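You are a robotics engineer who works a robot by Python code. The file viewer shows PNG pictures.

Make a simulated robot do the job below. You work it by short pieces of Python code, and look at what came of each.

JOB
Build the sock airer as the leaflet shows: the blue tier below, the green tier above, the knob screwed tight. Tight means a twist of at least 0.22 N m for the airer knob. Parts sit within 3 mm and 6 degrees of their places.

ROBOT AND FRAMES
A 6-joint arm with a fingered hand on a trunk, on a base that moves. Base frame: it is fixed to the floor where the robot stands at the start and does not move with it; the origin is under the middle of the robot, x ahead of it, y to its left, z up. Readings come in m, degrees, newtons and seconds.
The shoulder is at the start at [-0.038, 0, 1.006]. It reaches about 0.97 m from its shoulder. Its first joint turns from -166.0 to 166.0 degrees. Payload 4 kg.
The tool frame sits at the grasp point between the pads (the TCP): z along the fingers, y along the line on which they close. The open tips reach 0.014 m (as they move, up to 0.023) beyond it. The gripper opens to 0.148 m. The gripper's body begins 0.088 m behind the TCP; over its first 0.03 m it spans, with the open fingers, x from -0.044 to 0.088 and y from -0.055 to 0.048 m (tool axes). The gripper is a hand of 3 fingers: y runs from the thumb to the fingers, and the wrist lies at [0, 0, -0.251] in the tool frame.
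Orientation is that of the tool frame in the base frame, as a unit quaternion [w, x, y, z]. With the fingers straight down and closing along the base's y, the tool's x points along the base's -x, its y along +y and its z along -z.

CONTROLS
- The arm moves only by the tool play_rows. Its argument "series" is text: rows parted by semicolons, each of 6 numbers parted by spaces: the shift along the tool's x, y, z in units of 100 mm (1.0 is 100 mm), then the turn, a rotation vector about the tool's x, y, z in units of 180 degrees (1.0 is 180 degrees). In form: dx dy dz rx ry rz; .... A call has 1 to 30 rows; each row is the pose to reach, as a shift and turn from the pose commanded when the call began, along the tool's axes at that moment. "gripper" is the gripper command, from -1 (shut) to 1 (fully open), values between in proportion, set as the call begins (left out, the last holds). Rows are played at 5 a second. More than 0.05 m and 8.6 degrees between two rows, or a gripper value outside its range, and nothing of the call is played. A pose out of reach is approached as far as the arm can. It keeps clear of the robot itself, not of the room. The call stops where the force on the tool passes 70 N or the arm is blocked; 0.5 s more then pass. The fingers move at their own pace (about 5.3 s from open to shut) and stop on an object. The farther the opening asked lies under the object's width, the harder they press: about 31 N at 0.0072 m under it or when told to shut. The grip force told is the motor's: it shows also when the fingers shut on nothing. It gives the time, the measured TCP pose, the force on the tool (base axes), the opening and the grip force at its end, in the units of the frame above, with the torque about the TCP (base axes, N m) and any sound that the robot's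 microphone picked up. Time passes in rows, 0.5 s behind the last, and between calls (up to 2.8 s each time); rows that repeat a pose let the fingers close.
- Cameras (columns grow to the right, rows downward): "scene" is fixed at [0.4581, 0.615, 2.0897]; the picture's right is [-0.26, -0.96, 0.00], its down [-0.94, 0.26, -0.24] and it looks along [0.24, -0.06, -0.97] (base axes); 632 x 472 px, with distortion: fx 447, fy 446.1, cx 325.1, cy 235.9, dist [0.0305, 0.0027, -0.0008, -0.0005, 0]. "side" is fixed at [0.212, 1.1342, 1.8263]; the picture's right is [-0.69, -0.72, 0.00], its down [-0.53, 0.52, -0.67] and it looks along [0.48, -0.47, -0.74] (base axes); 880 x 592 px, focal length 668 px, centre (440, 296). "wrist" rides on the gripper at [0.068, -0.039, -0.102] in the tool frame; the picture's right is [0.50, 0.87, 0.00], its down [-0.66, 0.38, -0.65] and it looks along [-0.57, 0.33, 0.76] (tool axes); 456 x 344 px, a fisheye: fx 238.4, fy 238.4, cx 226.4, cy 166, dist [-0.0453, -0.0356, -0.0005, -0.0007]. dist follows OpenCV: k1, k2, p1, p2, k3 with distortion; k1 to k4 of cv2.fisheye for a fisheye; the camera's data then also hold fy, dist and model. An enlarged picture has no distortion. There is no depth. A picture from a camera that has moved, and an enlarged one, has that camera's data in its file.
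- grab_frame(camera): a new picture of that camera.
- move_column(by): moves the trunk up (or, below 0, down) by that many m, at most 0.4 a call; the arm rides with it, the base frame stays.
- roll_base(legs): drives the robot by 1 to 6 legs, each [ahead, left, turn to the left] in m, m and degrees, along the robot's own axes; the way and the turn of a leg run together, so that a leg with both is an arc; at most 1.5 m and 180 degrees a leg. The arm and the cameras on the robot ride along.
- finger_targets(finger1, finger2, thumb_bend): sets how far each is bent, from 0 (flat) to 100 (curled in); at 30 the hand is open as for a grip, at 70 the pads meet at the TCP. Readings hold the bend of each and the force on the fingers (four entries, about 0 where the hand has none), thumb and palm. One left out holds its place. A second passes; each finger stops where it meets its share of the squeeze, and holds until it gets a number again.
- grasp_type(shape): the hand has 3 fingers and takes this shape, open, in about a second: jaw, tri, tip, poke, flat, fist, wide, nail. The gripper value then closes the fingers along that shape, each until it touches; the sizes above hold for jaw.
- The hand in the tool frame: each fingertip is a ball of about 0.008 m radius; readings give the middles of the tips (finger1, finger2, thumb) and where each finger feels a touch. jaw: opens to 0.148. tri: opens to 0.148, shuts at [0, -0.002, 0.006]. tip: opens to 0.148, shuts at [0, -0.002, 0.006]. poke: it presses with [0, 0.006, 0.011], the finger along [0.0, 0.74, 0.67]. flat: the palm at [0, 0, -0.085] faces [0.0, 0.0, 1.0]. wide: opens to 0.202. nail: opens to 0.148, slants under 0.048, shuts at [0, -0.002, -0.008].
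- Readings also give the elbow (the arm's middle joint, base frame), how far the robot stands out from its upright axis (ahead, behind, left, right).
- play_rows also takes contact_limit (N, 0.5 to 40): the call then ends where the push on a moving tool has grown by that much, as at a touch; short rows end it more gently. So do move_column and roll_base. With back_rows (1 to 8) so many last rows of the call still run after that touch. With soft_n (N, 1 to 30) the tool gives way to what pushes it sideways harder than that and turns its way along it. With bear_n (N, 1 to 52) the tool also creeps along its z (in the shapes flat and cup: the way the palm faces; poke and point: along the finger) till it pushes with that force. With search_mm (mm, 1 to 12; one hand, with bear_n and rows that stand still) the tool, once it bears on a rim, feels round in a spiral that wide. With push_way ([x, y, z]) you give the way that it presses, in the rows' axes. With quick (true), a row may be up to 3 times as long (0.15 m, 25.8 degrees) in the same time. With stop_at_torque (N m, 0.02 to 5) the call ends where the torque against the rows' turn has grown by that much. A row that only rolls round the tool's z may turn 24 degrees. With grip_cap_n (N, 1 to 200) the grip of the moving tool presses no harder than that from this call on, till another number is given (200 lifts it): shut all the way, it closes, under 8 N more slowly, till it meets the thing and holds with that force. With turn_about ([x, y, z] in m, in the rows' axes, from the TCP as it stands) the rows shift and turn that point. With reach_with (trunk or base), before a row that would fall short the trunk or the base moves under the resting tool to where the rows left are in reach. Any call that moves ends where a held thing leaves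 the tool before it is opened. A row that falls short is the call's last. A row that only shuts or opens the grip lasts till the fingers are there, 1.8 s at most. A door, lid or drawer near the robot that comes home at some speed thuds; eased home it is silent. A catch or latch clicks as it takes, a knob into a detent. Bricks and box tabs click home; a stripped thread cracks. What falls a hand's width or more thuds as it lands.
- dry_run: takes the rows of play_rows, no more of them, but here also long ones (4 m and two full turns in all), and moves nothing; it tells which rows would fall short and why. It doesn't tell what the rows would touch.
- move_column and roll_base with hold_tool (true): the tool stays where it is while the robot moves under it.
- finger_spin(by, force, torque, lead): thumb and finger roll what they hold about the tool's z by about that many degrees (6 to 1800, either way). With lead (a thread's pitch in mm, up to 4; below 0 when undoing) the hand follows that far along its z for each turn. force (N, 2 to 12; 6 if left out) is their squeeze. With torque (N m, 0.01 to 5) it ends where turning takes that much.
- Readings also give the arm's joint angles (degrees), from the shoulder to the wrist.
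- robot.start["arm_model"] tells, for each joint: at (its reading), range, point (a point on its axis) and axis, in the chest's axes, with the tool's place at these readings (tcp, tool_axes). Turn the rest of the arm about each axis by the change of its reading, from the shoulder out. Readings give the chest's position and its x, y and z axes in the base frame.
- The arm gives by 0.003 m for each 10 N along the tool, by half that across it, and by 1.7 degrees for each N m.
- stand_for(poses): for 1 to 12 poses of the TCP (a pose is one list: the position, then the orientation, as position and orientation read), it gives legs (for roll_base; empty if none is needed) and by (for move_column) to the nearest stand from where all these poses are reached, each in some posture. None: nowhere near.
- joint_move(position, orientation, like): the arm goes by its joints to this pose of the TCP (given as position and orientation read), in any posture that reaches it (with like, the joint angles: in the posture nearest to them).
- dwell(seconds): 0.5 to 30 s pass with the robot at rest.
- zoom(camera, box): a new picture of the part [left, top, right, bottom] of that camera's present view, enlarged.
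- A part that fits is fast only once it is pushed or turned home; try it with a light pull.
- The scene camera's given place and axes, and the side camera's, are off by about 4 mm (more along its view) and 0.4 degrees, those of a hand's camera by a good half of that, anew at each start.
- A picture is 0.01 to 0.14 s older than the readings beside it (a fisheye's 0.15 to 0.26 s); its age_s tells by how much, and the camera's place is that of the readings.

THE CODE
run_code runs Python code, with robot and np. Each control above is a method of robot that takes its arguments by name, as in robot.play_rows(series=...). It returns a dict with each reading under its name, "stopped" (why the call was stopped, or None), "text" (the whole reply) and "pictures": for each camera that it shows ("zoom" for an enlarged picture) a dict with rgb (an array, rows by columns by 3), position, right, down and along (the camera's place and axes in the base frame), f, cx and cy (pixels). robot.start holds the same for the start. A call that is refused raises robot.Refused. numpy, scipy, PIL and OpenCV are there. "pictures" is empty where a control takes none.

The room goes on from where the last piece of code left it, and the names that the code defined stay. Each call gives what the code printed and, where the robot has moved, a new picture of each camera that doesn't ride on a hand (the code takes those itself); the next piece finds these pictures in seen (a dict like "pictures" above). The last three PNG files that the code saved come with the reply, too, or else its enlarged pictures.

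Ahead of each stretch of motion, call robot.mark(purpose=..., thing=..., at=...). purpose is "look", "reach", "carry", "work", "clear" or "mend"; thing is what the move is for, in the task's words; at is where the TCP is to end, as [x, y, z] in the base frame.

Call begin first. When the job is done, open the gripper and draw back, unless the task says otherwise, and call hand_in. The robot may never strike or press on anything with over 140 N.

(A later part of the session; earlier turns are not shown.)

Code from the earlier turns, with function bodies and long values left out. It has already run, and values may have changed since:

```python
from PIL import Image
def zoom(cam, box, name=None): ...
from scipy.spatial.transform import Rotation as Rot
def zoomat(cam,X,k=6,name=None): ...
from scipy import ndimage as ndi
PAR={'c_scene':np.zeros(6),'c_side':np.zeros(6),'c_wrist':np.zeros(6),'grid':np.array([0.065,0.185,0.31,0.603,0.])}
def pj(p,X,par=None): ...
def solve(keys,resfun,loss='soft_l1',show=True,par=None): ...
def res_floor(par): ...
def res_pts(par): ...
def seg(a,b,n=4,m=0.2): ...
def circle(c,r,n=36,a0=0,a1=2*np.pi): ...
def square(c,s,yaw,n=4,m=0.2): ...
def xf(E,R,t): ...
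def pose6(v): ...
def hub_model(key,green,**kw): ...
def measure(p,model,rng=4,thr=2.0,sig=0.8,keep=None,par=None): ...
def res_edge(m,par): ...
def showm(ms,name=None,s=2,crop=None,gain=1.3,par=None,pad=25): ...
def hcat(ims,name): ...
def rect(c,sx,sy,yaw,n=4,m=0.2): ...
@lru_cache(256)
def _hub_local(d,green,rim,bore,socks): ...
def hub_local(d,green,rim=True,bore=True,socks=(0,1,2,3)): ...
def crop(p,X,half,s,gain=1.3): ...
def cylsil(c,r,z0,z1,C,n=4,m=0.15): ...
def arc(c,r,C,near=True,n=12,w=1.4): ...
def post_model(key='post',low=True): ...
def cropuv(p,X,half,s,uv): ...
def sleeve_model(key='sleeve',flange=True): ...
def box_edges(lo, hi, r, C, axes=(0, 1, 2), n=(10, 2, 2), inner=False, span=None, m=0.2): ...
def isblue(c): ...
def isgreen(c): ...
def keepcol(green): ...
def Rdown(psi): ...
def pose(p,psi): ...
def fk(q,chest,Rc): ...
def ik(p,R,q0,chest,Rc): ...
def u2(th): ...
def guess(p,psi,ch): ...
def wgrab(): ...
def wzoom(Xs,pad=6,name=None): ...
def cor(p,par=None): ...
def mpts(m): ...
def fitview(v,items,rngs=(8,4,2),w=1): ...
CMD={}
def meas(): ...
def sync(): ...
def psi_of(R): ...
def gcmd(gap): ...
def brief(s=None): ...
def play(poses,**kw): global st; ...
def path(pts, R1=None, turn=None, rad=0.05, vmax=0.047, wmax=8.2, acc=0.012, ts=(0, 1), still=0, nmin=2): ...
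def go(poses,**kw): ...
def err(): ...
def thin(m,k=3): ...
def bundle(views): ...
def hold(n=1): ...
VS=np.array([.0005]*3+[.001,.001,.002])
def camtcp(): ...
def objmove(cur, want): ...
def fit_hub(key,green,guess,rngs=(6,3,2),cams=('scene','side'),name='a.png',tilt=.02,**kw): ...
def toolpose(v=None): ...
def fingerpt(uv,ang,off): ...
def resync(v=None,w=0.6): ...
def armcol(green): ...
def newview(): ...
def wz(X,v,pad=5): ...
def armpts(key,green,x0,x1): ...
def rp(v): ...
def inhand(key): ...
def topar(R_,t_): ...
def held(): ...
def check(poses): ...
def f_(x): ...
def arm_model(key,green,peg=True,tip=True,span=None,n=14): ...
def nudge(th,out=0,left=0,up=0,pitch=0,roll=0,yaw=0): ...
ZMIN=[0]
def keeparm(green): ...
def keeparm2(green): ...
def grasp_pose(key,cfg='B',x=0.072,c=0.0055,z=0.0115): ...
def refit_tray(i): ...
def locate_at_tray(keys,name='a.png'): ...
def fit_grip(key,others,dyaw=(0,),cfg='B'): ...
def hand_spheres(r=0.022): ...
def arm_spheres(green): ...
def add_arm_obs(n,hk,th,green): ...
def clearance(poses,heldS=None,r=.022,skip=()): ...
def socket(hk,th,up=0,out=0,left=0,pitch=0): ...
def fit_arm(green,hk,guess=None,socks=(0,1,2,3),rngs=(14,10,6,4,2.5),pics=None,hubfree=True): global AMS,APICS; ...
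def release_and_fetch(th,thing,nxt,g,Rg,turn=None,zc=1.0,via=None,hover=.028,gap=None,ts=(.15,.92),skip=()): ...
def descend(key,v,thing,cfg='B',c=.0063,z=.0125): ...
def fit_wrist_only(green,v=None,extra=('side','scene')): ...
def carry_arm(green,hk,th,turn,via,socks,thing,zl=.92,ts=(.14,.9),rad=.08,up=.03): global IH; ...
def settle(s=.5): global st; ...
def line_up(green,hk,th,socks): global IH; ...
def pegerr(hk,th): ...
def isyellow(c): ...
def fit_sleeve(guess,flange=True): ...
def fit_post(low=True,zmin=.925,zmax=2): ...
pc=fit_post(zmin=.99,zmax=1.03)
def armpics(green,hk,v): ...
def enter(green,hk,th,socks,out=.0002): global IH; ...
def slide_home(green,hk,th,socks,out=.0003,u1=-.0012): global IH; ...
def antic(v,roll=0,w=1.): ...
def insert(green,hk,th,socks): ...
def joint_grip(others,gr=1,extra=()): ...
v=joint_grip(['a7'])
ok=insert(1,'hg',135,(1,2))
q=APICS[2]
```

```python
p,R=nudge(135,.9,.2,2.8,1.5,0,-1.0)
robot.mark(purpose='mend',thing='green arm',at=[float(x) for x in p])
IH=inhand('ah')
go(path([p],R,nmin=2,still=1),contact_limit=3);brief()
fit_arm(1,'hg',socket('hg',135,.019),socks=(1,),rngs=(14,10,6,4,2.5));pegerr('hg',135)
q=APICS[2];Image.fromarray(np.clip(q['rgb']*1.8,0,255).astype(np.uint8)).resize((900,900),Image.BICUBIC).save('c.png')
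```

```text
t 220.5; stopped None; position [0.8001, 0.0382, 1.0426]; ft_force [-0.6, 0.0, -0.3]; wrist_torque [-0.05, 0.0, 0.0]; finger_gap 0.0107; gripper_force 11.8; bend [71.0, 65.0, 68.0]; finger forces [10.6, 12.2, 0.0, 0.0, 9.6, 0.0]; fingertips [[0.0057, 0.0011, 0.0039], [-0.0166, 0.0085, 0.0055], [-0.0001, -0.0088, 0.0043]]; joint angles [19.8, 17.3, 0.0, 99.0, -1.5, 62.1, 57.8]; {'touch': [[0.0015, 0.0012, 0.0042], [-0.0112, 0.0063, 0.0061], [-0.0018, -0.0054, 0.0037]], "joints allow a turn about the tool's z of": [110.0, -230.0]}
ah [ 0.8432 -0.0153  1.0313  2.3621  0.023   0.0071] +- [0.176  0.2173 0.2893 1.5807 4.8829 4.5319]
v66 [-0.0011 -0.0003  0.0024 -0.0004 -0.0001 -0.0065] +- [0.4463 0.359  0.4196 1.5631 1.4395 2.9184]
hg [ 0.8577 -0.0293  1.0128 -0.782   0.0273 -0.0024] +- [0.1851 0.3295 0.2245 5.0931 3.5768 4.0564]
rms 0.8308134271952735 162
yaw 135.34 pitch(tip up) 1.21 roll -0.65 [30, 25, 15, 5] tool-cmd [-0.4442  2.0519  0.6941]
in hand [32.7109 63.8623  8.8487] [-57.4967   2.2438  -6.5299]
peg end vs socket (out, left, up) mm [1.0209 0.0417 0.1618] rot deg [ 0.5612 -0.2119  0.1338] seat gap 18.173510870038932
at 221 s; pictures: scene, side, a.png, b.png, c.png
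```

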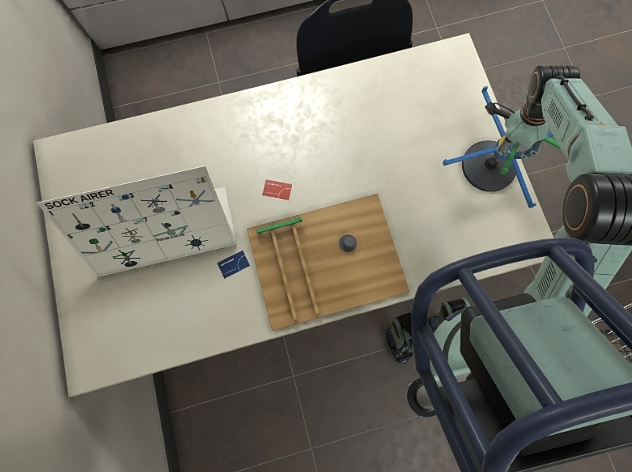

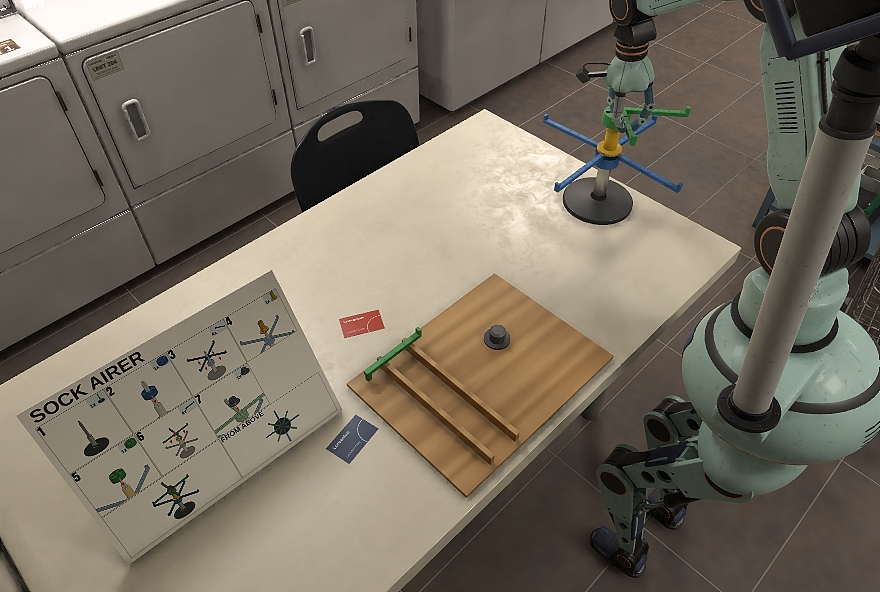

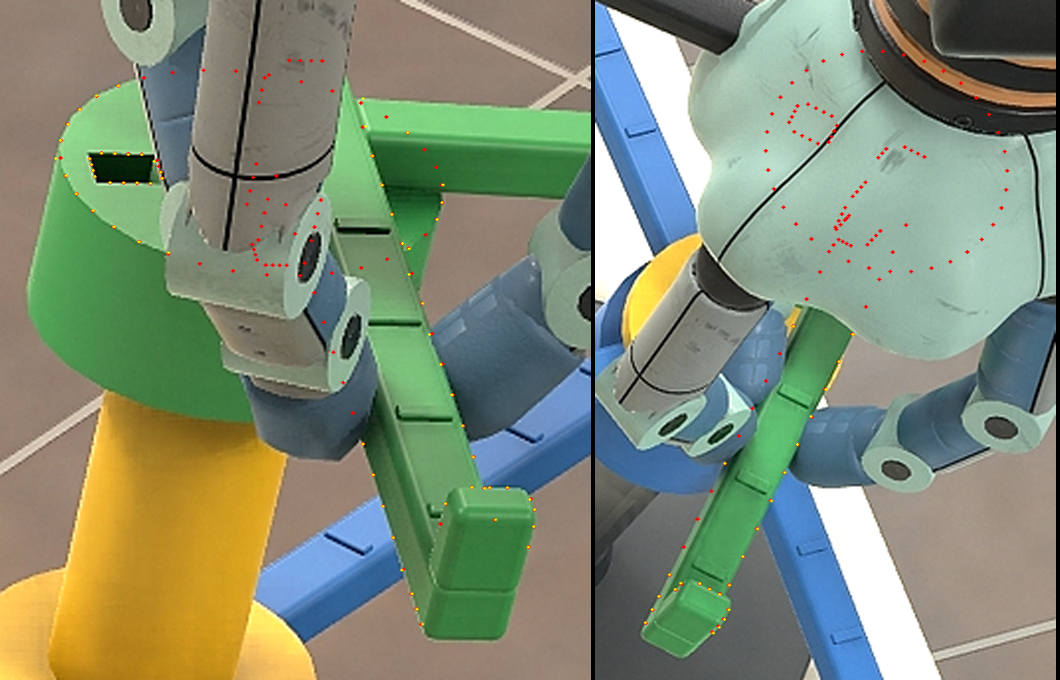

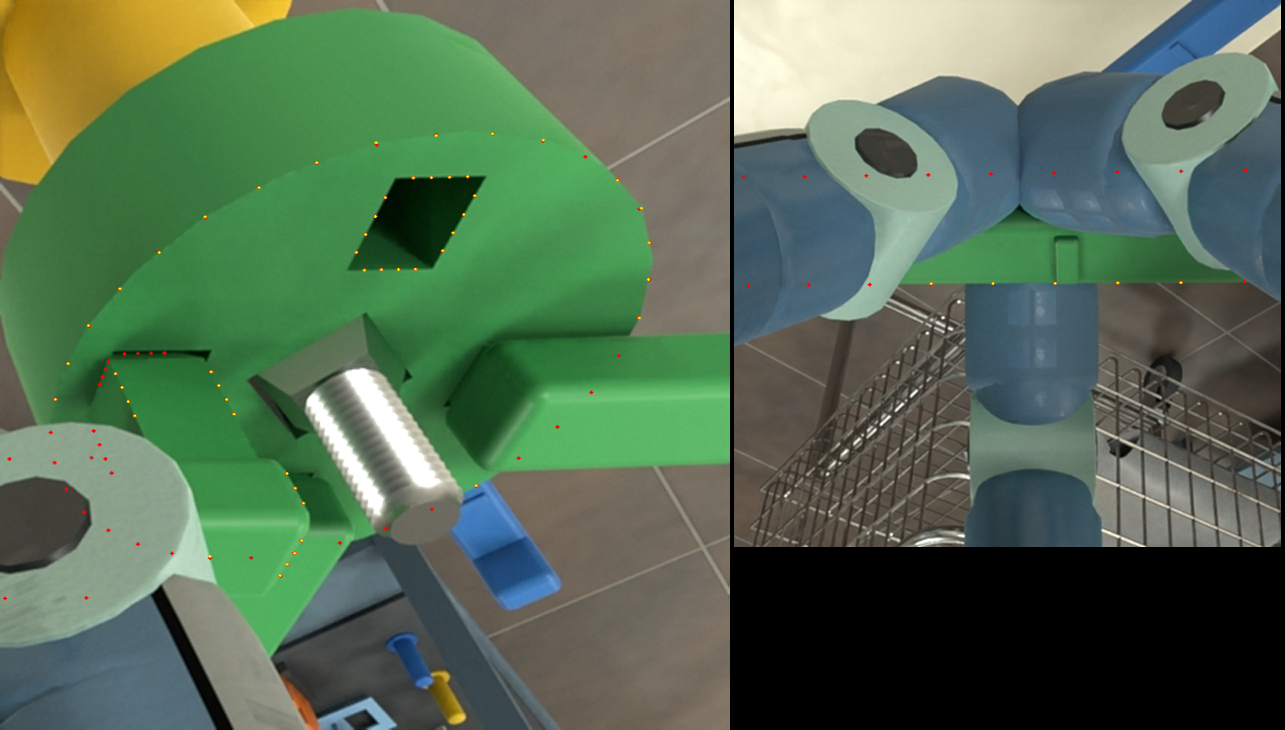

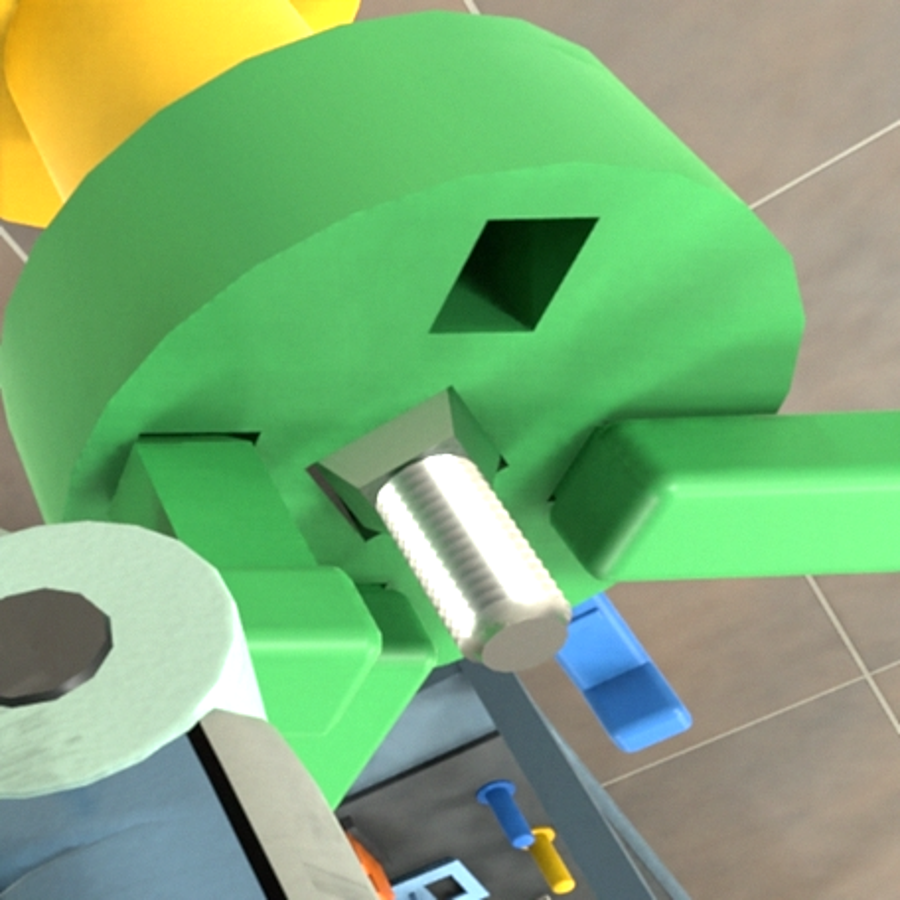

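```python
robot.mark(purpose='carry',thing='green arm',at=[float(x) for x in CMD['p']-[0,0,.019]])
slide_home(1,'hg',135,(1,),out=.0002)
```

```text
t 222.5; stopped None; position [0.7992, 0.0371, 1.022]; ft_force [-1.0, 0.8, 0.0]; wrist_torque [0.01, 0.02, 0.01]; finger_gap 0.0109; gripper_force 11.9; bend [71.0, 65.0, 68.0]; finger forces [11.7, 12.8, 0.0, 0.0, 9.6, 0.1]; fingertips [[0.0057, 0.0011, 0.0039], [-0.0157, 0.0078, 0.0059], [-0.0001, -0.0088, 0.0043]]; joint angles [20.0, 18.6, 0.0, 100.6, -0.9, 58.8, 57.8]; {'touch': [[0.0028, 0.0016, 0.0039], [-0.012, 0.0058, 0.0062], [-0.0013, -0.0048, 0.0042]], "joints allow a turn about the tool's z of": [110.0, -230.0]}
ah [ 0.8434 -0.0152  1.013   2.3593  0.0144 -0.0034] +- [0.2038 0.2421 0.3823 2.0283 6.2117 5.4818]
v67 [ 0.0001 -0.0004  0.0003 -0.0005 -0.006  -0.0065] +- [0.7368 0.4938 0.5062 1.7167 3.9829 3.8118]
hg [ 0.8575 -0.0291  1.013  -0.7848  0.0238 -0.0069] +- [0.2798 0.4627 0.3121 6.4017 4.5164 5.0741]
rms 0.8520640568519482 138
yaw 135.18 pitch(tip up) 0.44 roll -0.72 [30, 25, 6, 6] tool-cmd [-0.474   1.5953  0.7902]
in hand [32.7912 62.9897  8.1876] [-57.2462   2.5382  -5.6968]
peg end vs socket (out, left, up) mm [  0.1596   0.2819 -18.2551] rot deg [0.5245 0.2406 0.1406] seat gap -0.2556460688984963
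at 223 s; pictures: scene, side, a.png, b.png
```

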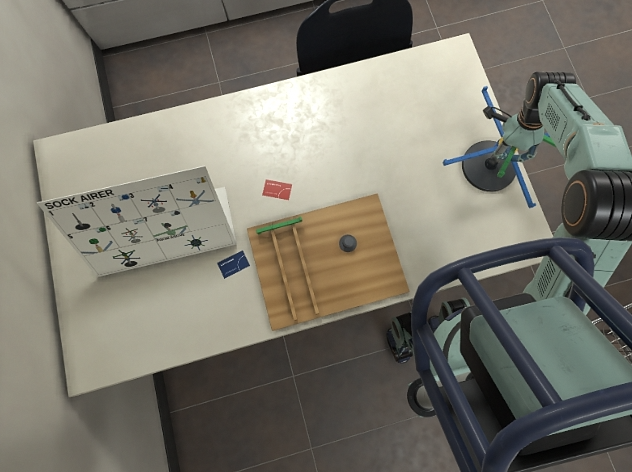

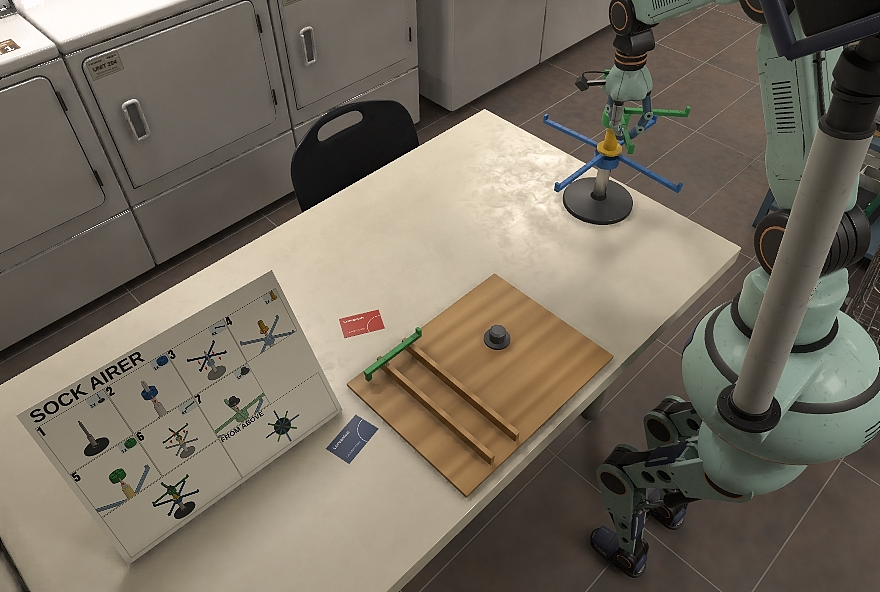

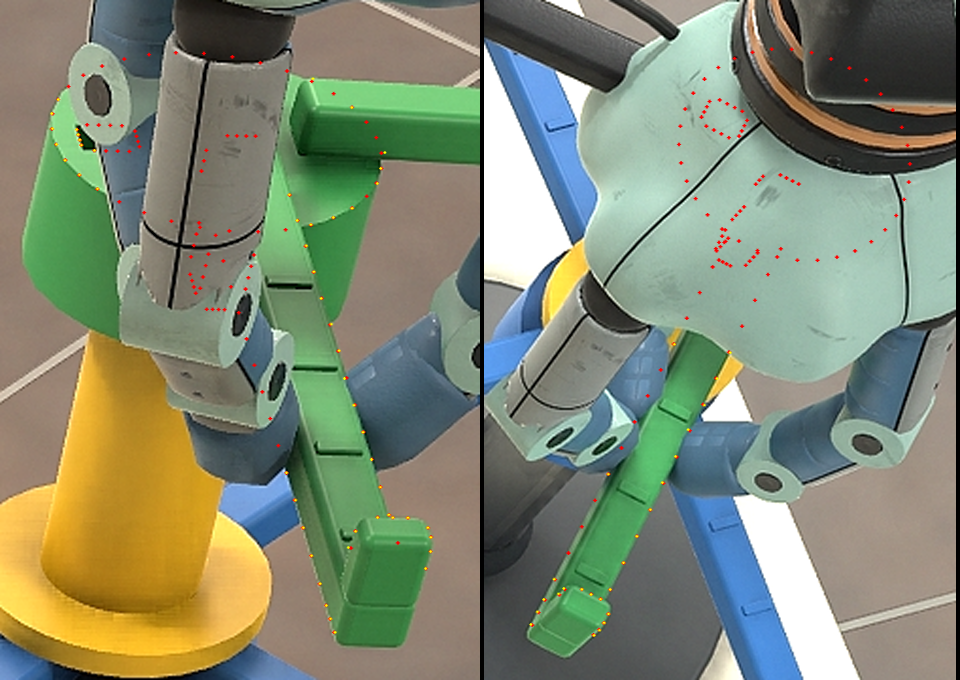

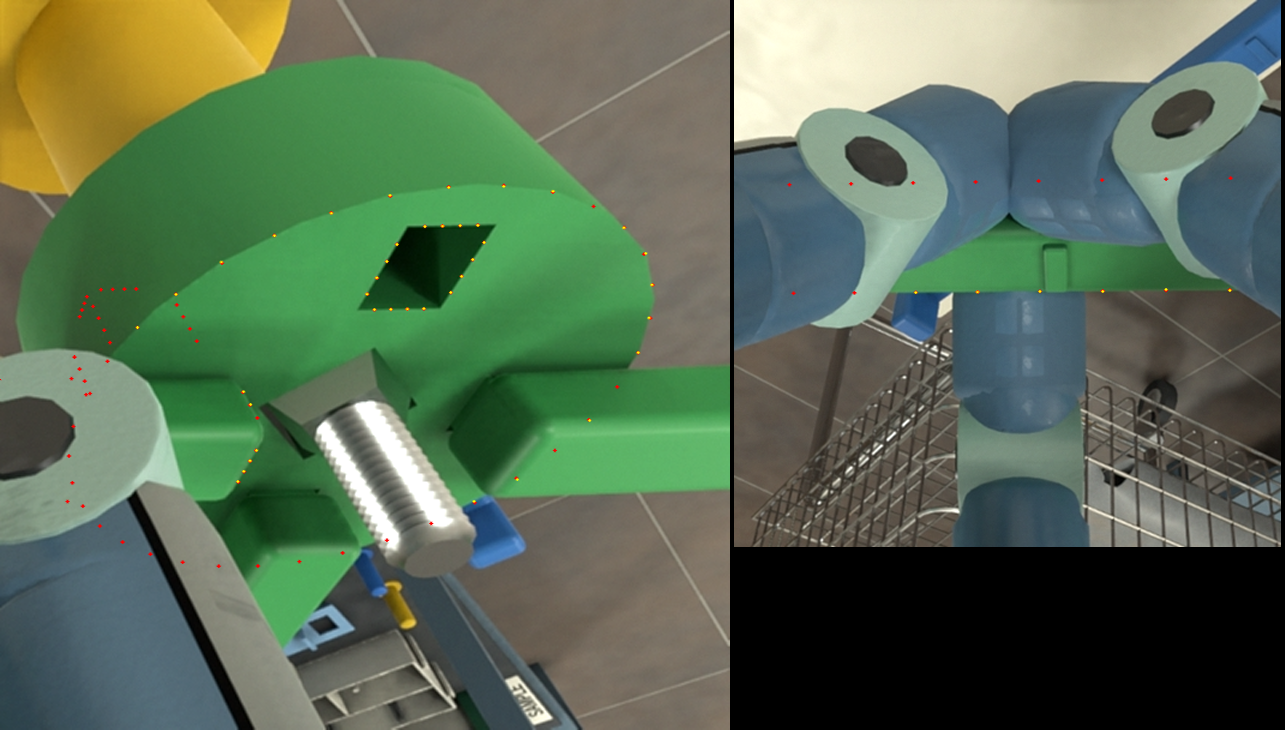

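```python
v=APICS[2]['_v']
X=np.array([[pc[0]+a,pc[1]+b,z] for a in(-.004,.004) for b in(-.004,.004) for z in(1.0168,1.0367)])
q=wz(X,v,2);C=cor(q,PAR)['position'];d=C[:2]-pc[:2];a0=np.arctan2(d[1],d[0])
Image.fromarray(q['rgb']).resize((900,900),Image.BICUBIC).save('a.png')
zs=np.arange(1.018,1.034,.00002)
for da in(-.6,-.3,0,.3,.6):
    P=np.c_[np.full(len(zs),pc[0]+.0038*np.cos(a0+da)),np.full(len(zs),pc[1]+.0038*np.sin(a0+da)),zs];uv=pj(q,P,PAR)
    s=ndi.map_coordinates(q['rgb'].astype(float).mean(2),[uv[:,1],uv[:,0]],order=1);s-=ndi.gaussian_filter1d(s,60)
    ps_=np.arange(.7,3.5,.01);A=[abs((s*np.hanning(len(s))*np.exp(2j*np.pi*zs*1000/p_)).sum()) for p_ in ps_];print(da,ps_[np.argmax(A)],max(A))
K=[.7335,.4735,.785]
ims=[zoomat(c,K,12)['rgb'] for c in('scene','side')]
hcat([np.clip(i*1.6,0,255).astype(np.uint8) for i in ims],'b.png')
zoom('side',[190,350,330,460],'c.png');
```

```text
-0.6 1.2400000000000004 1892.507419387122
-0.3 1.2500000000000004 2978.396123416633
0 1.2600000000000005 1585.3770277809924
0.3 1.2500000000000004 2372.343531218343
0.6 1.2400000000000004 5996.804704617286
at 223 s; pictures: a.png, b.png, c.png
```

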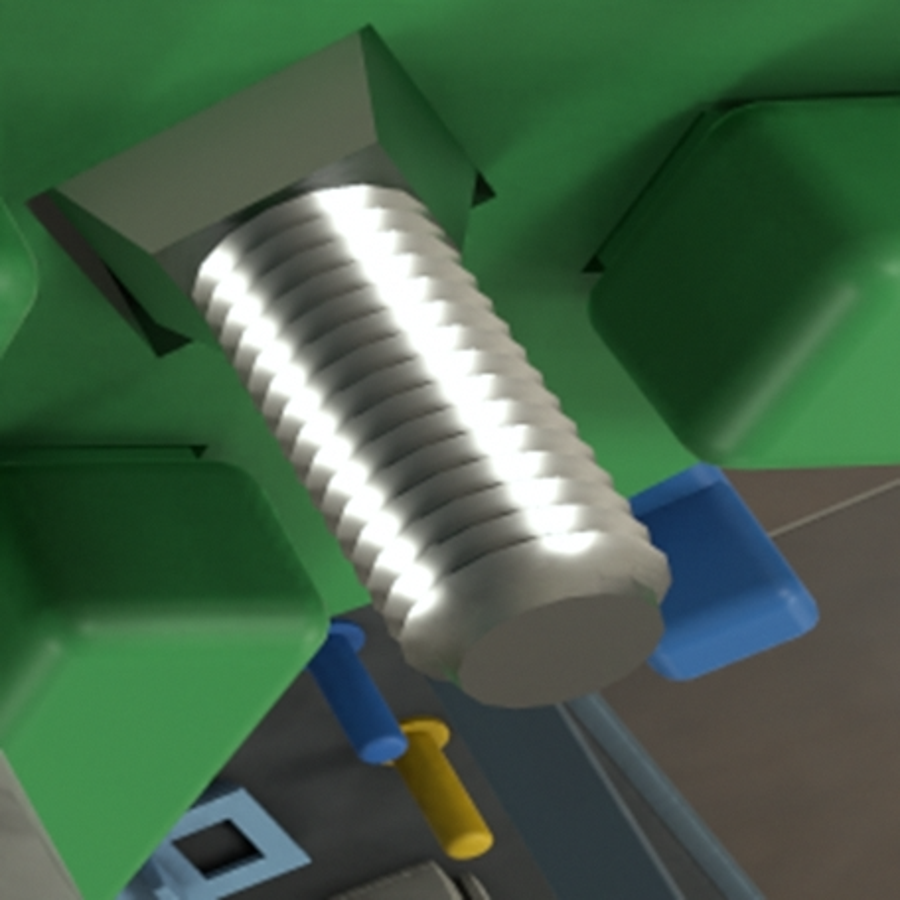

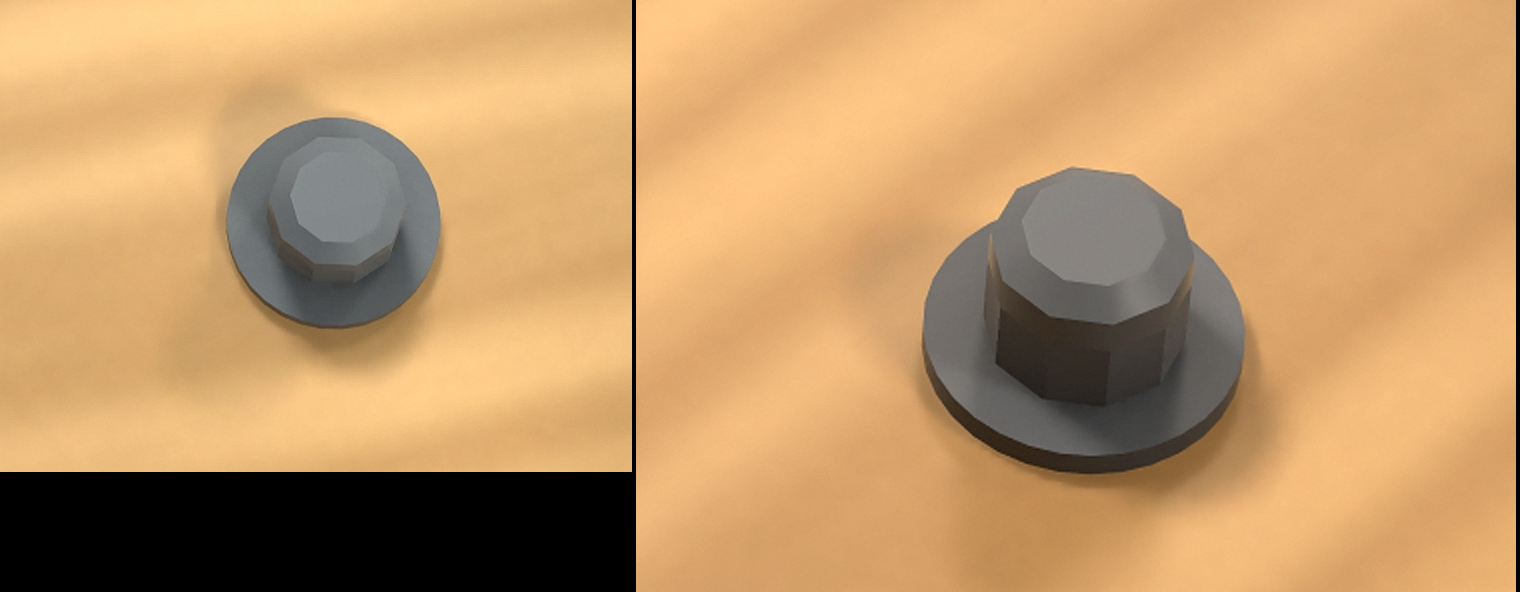

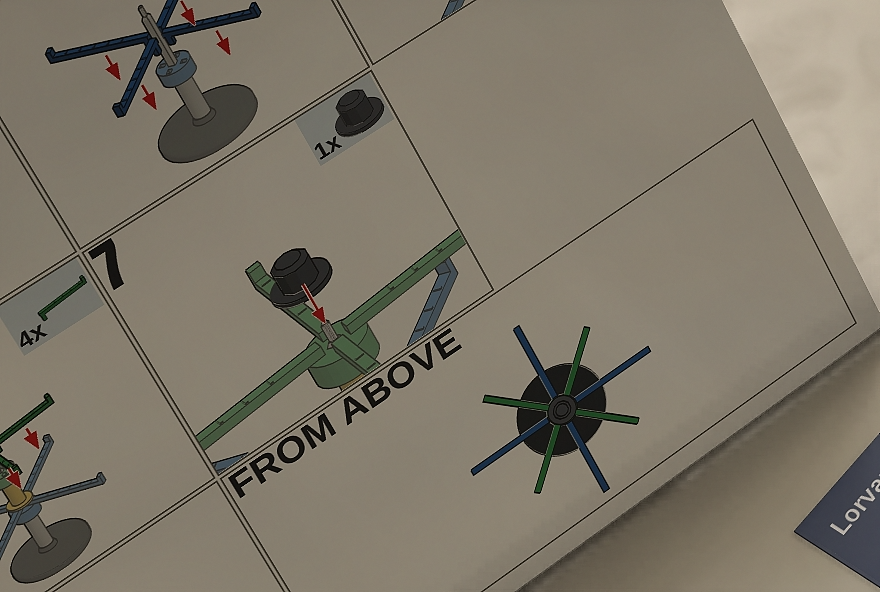

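```python
PAR['knobdim']=np.array([.026,.004,.0165,.0255,.0113,.030])  # flange r, flange t, shoulder r, shoulder z, top r, top z
PAR['knob']=np.array([.7335,.4735,.769,0.,0,0])
def deca(r,z,n=2):
    a=np.arange(11)*np.pi/5;P=np.c_[r*np.cos(a),r*np.sin(a),np.full(11,z)]
    return np.vstack([seg(P[i],P[i+1],n,.3) for i in range(10)])
def knob_model(key='knob',top=True):
    def f(par,C):
        R,t=pose6(par[key]);d=par['knobdim'];Cl=R.T@(C-t)
        E=[arc([0,0,d[1]],d[0],Cl,True,36,2.45),arc([0,0,0],d[0],Cl,True,14,1.2)]
        if top: E+=[deca(d[2],d[3]),deca(d[4],d[5])]
        return xf(np.vstack(E),R,t)
    return f
ps=[zoomat(c,K,8) for c in('scene','side')]
for rng in(10,5,2.5):
    ms=[measure(q,knob_model(top=False),rng) for q in ps];solve(['knob'],lambda par:[res_edge(m,par) for m in ms]+[par['knob'][3:]/1e-4,[(par['knob'][2]-.769)/.0002]],show=False,loss='cauchy')
k0=PAR['knob'].copy();d0=PAR['knobdim'].copy();best=None
for ya in np.radians(np.arange(0,36,6)):
    PAR['knob']=k0.copy();PAR['knob'][3]=ya;PAR['knobdim']=d0.copy()
    for rng in(5,3,2):
        ms=[measure(q,knob_model(),rng,thr=1.2) for q in ps];r=solve(['knob','knobdim'],lambda par:[res_edge(m,par) for m in ms]+[par['knob'][4:]/1e-4,[(par['knob'][2]-.769)/.0002]],show=False,loss='cauchy')
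    sc=(np.abs(r.fun)<.8).sum()
    if best is None or sc>best[0]: best=(sc,PAR['knob'].copy(),PAR['knobdim'].copy(),ms)
_,PAR['knob'],PAR['knobdim'],ms=best;print(best[:3])
hcat([showm([m],None,650,True,gain=1.8) for m in ms],'a.png')
refit_tray(7)
```

```text
(np.int64(152), array([0.7327, 0.4726, 0.7693, 0.0036, 0.    , 0.    ]), array([0.0269, 0.0049, 0.017 , 0.027 , 0.012 , 0.031 ]))
a7 moved [-0.0492  0.0601  0.0037  0.5944]
at 223 s; pictures: a.png
```

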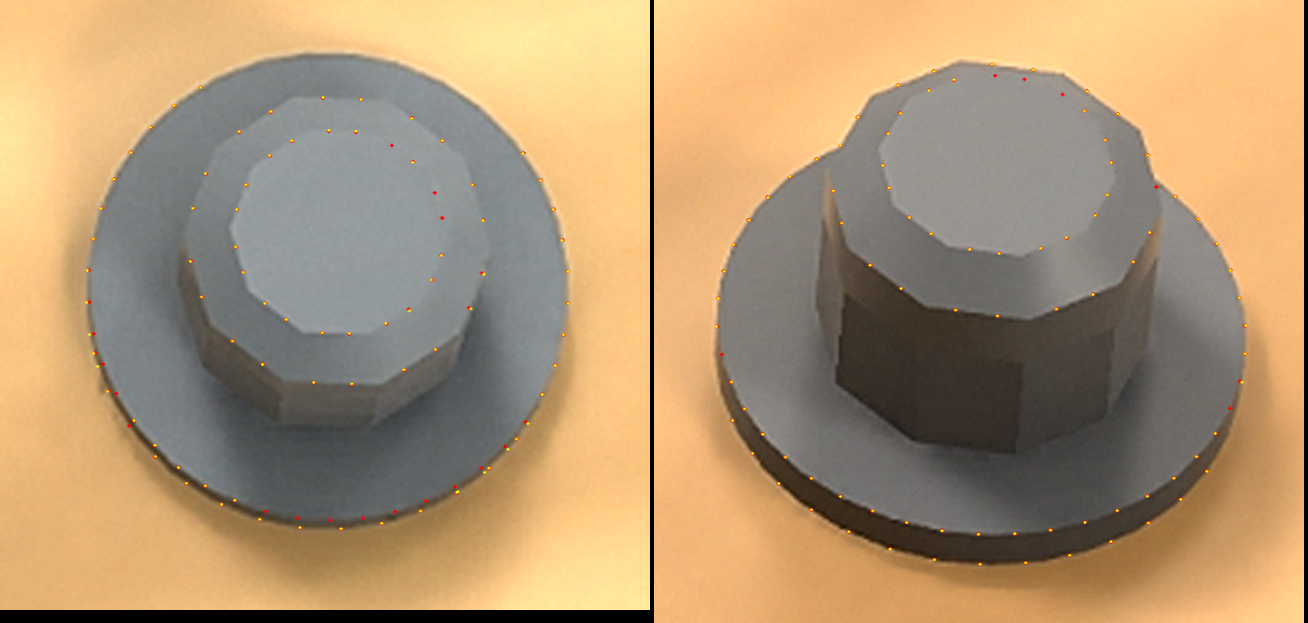

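```python
g,Rg=grasp_pose('a7','A')
release_and_fetch(135,'green arm','green arm',g,Rg,zc=1.11,via=[[.80,.30,1.08]],turn=-44)
add_arm_obs('g135','hg',135,1)
def locate2(keys,knob=True,name='c.png'):
    ZMIN[0]=0;v=newview();wgrab();items=[]
    for key in keys:
        for x0,x1 in((-.007,.02),(.05,.1),(.105,.135)): items.append((wz(armpts(key,1,x0,x1),v),arm_model(key,1),keeparm(1)))
    if knob: items.append((wz(knobpts(),v),knob_model(),None))
    for rng in(16,8,4,2.5):
        ms=[measure(p,m,rng,keep=k) for p,m,k in items]
        for m in ms:m['sd']=1.5
        solve([v],lambda par:[res_edge(m,par) for m in ms]+[par[v]/VS/1.5],show=rng==2.5,loss='cauchy')
    print('cmd',CMD['p'],'fit',toolpose(v)[0],'cam',camtcp(),'rot',np.degrees(Rot.from_matrix(toolpose(v)[1]@CMD['R'].T).as_rotvec()))
    hcat([showm([m],None,.9) for m in ms],name);return v
def knobpts(key='knob'):
    R,t=pose6(PAR[key]);return xf(np.vstack([circle([0,0,0],.027,12),circle([0,0,.03],.016,12)]),R,t)[:,:3]
Image.fromarray(wgrab()['rgb']).resize((912,688),Image.BICUBIC).save('b.png')
v=locate2(['a7'],False);print(g)
```

```text
rows 23 min [-43.   9.   0.  61.  -6.  55.  58.] max [ 20.  59.   0. 102.  -1.  68. 165.] err 0.0
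clearance {'post': (41, 1), 'hubg': (38, 1), 'g225': (55, 1)} of 23
t 223.5; stopped None; position [0.7991, 0.037, 1.022]; ft_force [0.5, -0.3, -0.8]; wrist_torque [-0.01, -0.04, -0.04]; finger_gap 0.0334; gripper_force 0.1; bend [62.0, 60.0, 61.0]; finger forces [0.1, 0.0, 0.1, 0.0, 0.0, 0.0]; fingertips [[0.0206, 0.011, 0.0048], [-0.0231, 0.0132, 0.006], [0.0, -0.0218, 0.0053]]; joint angles [20.1, 18.6, 0.0, 100.6, -0.9, 58.8, 57.8]; {'mean force': [0.29, -0.22, 0.04], "joints allow a turn about the tool's z of": [110.0, -230.0]}
t 228.4; stopped None; position [0.8363, 0.6514, 0.8309]; ft_force [-0.4, -0.5, 0.2]; wrist_torque [-0.02, -0.01, -0.02]; finger_gap 0.0312; gripper_force 0.0; bend [62.0, 61.0, 61.0]; finger forces [0.0, 0.1, 0.1, 0.1, 0.0, 0.0]; fingertips [[0.0208, 0.0126, 0.0065], [-0.021, 0.0118, 0.0054], [0.0007, -0.0225, 0.0059]]; joint angles [-42.7, 58.7, 0.0, 61.7, -6.3, 54.3, 165.5]; {'mean force': [0.27, 0.05, -0.37], "joints allow a turn about the tool's z of": [0.0, -330.0]}
v68 [0.0002 0.0004 0.0011 0.0004 0.0001 0.0011] +- [0.4598 0.4992 0.7691 1.5306 1.4216 1.3661]
rms 0.36995413942831257 33
cmd [0.8402 0.6512 0.8325] fit [0.8356 0.653  0.8326] cam [0.8354 0.6527 0.8315] rot [-0.1135  0.1328  0.3586]
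[0.8402 0.6512 0.8045]
at 228 s; pictures: scene, side, b.png, c.png
```

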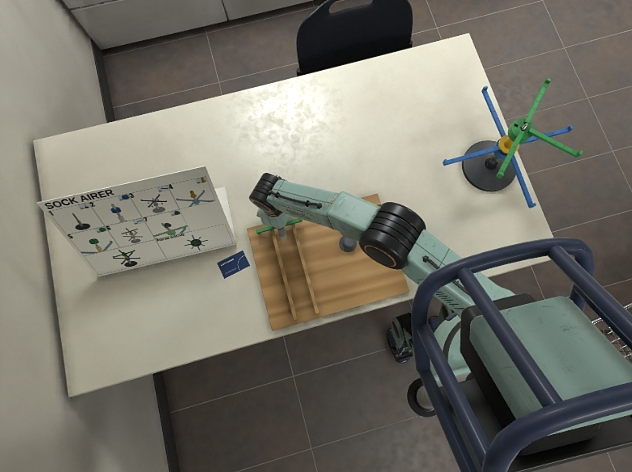

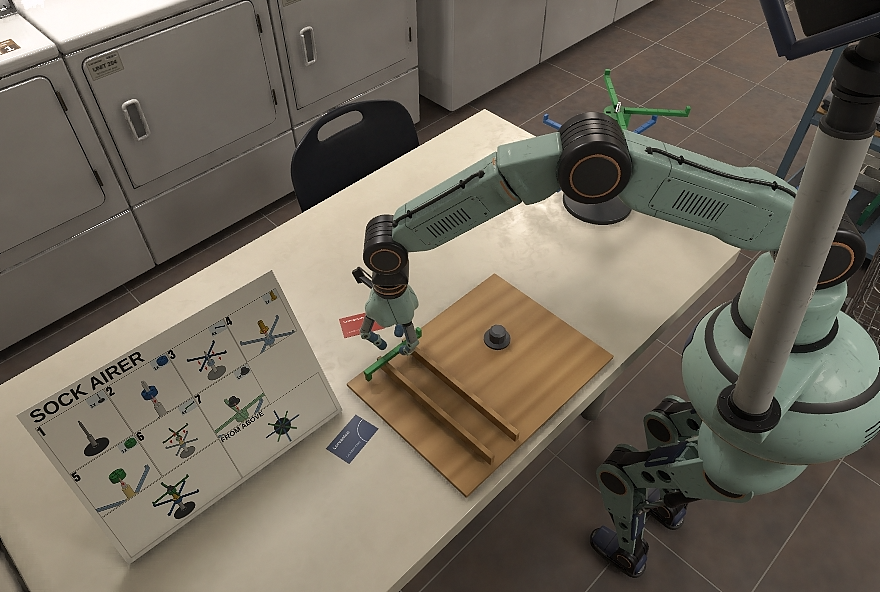

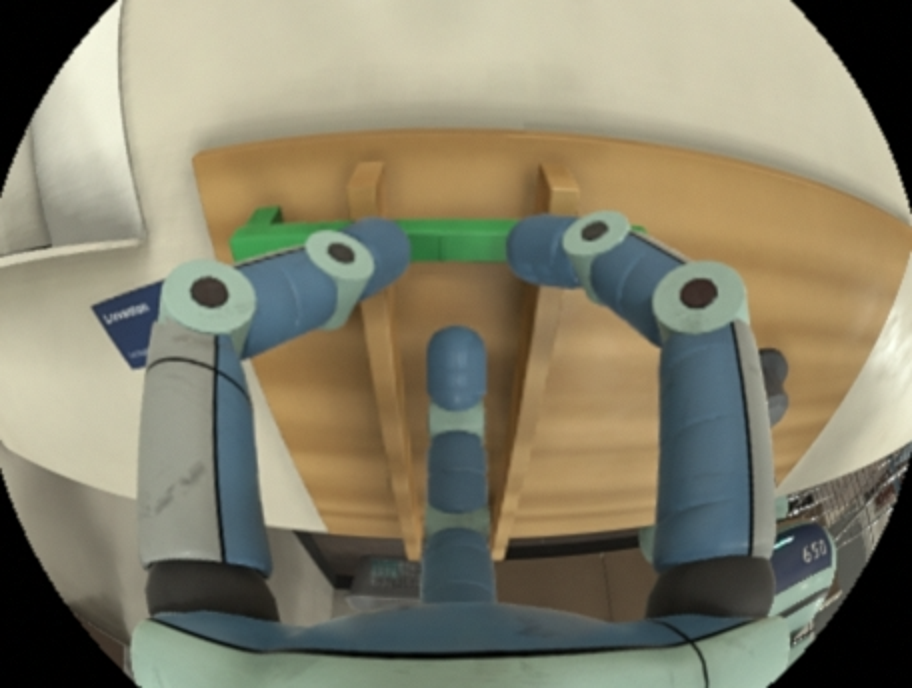

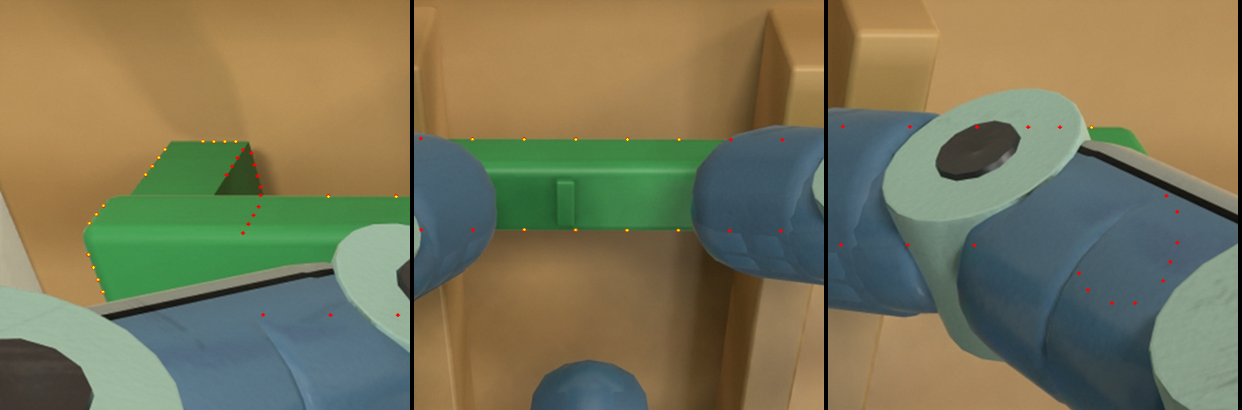

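```python
settle(.6)
v=locate2(['a7'],False)
if descend('a7',v,'green arm','A',c=.0054,z=.0125):
    go(hold(1),gripper=-1,grip_cap_n=12);brief()
    Ra,ta=pose6(PAR['a7']);gp=ta+Ra@[.072,0,.005]
    pics=[zoomat('side',gp,6),zoomat('scene',gp,6)];best=None
    for dy in (-3,0,3,6):
        for ro in (0,8):
            Rn=Ra@Rot.from_euler('ZYX',[dy,0,ro],degrees=True).as_matrix();g0=topar(Rn,gp-Rn@[.072,0,.005]+[0,0,.001]);PAR['ah']=g0.copy()
            for rng in (8,6,4,2.5):
                ms=[measure(q,arm_model('ah',1),rng,keep=keeparm(1)) for q in pics]
                r=solve(['ah'],lambda par:[res_edge(m,par) for m in ms]+[(par['ah']-g0)/[.004,.002,.003,.05,.05,.1]],show=False,loss='cauchy')
            sc=(np.abs(r.fun)<1.2).sum()
            if best is None or sc>best[0]: best=(sc,PAR['ah'].copy())
    PAR['ah']=best[1];print(best);v=joint_grip([])
```

```text
t 229.0; stopped None; position [0.8362, 0.6514, 0.8309]; ft_force [-0.1, -0.1, 0.8]; wrist_torque [0.03, 0.0, 0.0]; finger_gap 0.0312; gripper_force 0.1; bend [62.0, 61.0, 61.0]; finger forces [0.0, 0.1, 0.0, 0.0, 0.1, 0.0]; fingertips [[0.0208, 0.0126, 0.0065], [-0.021, 0.0118, 0.0054], [0.0007, -0.0225, 0.0059]]; joint angles [-42.7, 58.7, 0.0, 61.7, -6.3, 54.3, 165.5]; {'mean force': [0.0, -0.05, -0.36]}
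v69 [0.0002 0.0009 0.001  0.0005 0.0001 0.0013] +- [0.4435 0.5347 0.7324 1.6804 1.4192 1.4313]
rms 0.42768278277738897 35
cmd [0.8402 0.6512 0.8325] fit [0.8355 0.6535 0.8324] cam [0.8353 0.6526 0.8314] rot [-0.1158  0.144   0.3742]
t 230.8; stopped None; position [0.841, 0.6481, 0.804]; ft_force [0.7, -0.7, 0.5]; wrist_torque [0.01, -0.02, 0.02]; finger_gap 0.0283; gripper_force 0.0; bend [63.0, 63.0, 62.0]; finger forces [0.0, 0.0, 0.0, 0.0, 0.0, 0.0]; fingertips [[0.0179, 0.0107, 0.006], [-0.0186, 0.0108, 0.0065], [0.0002, -0.0213, 0.0044]]; joint angles [-42.0, 61.4, 0.0, 60.6, -6.4, 52.6, 165.0]; {"joints allow a turn about the tool's z of": [0.0, -330.0]}
[0.8398 0.6489 0.805 ] [0.8401 0.6512 0.8055]
t 232.3; stopped None; position [0.8411, 0.6479, 0.8041]; ft_force [-0.1, -1.1, -0.5]; wrist_torque [0.0, 0.01, 0.0]; finger_gap 0.0136; gripper_force 12.4; bend [72.0, 65.0, 67.0]; finger forces [8.7, 12.6, 0.0, 0.0, 8.2, 0.0]; fingertips [[0.0069, -0.0006, 0.0024], [-0.0149, 0.0097, 0.0064], [0.0006, -0.01, 0.0043]]; joint angles [-42.0, 61.3, 0.0, 60.7, -6.4, 52.6, 165.0]; {'mean force': [0.18, -0.14, 0.04], 'touch': [[0.0029, 0.0021, 0.0025], [-0.0096, 0.0063, 0.0055], [-0.0015, -0.0061, 0.0035]], "joints allow a turn about the tool's z of": [0.0, -330.0]}
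(np.int64(59), array([ 0.8248,  0.7219,  0.7934, -1.4348,  0.0095, -0.12  ]))
ah [ 0.8247  0.722   0.7935 -1.4351  0.0087 -0.1194] +- [0.1411 0.0772 0.3224 1.3558 3.5563 6.1697]
v70 [-0.0004 -0.      0.0003  0.      0.0002  0.0002] +- [0.6899 0.5026 0.7155 0.9997 1.0473 2.02  ]
rms 0.7162736533267059 74
yaw -82.25 pitch(tip up) 0.43 roll 6.85 tool [0.8396 0.6486 0.8054] in hand [-48.8227 -56.7895  11.8532] [127.0503  -0.3793   6.9435]
at 232 s; pictures: scene, side, c.png, a.png, b.png
```

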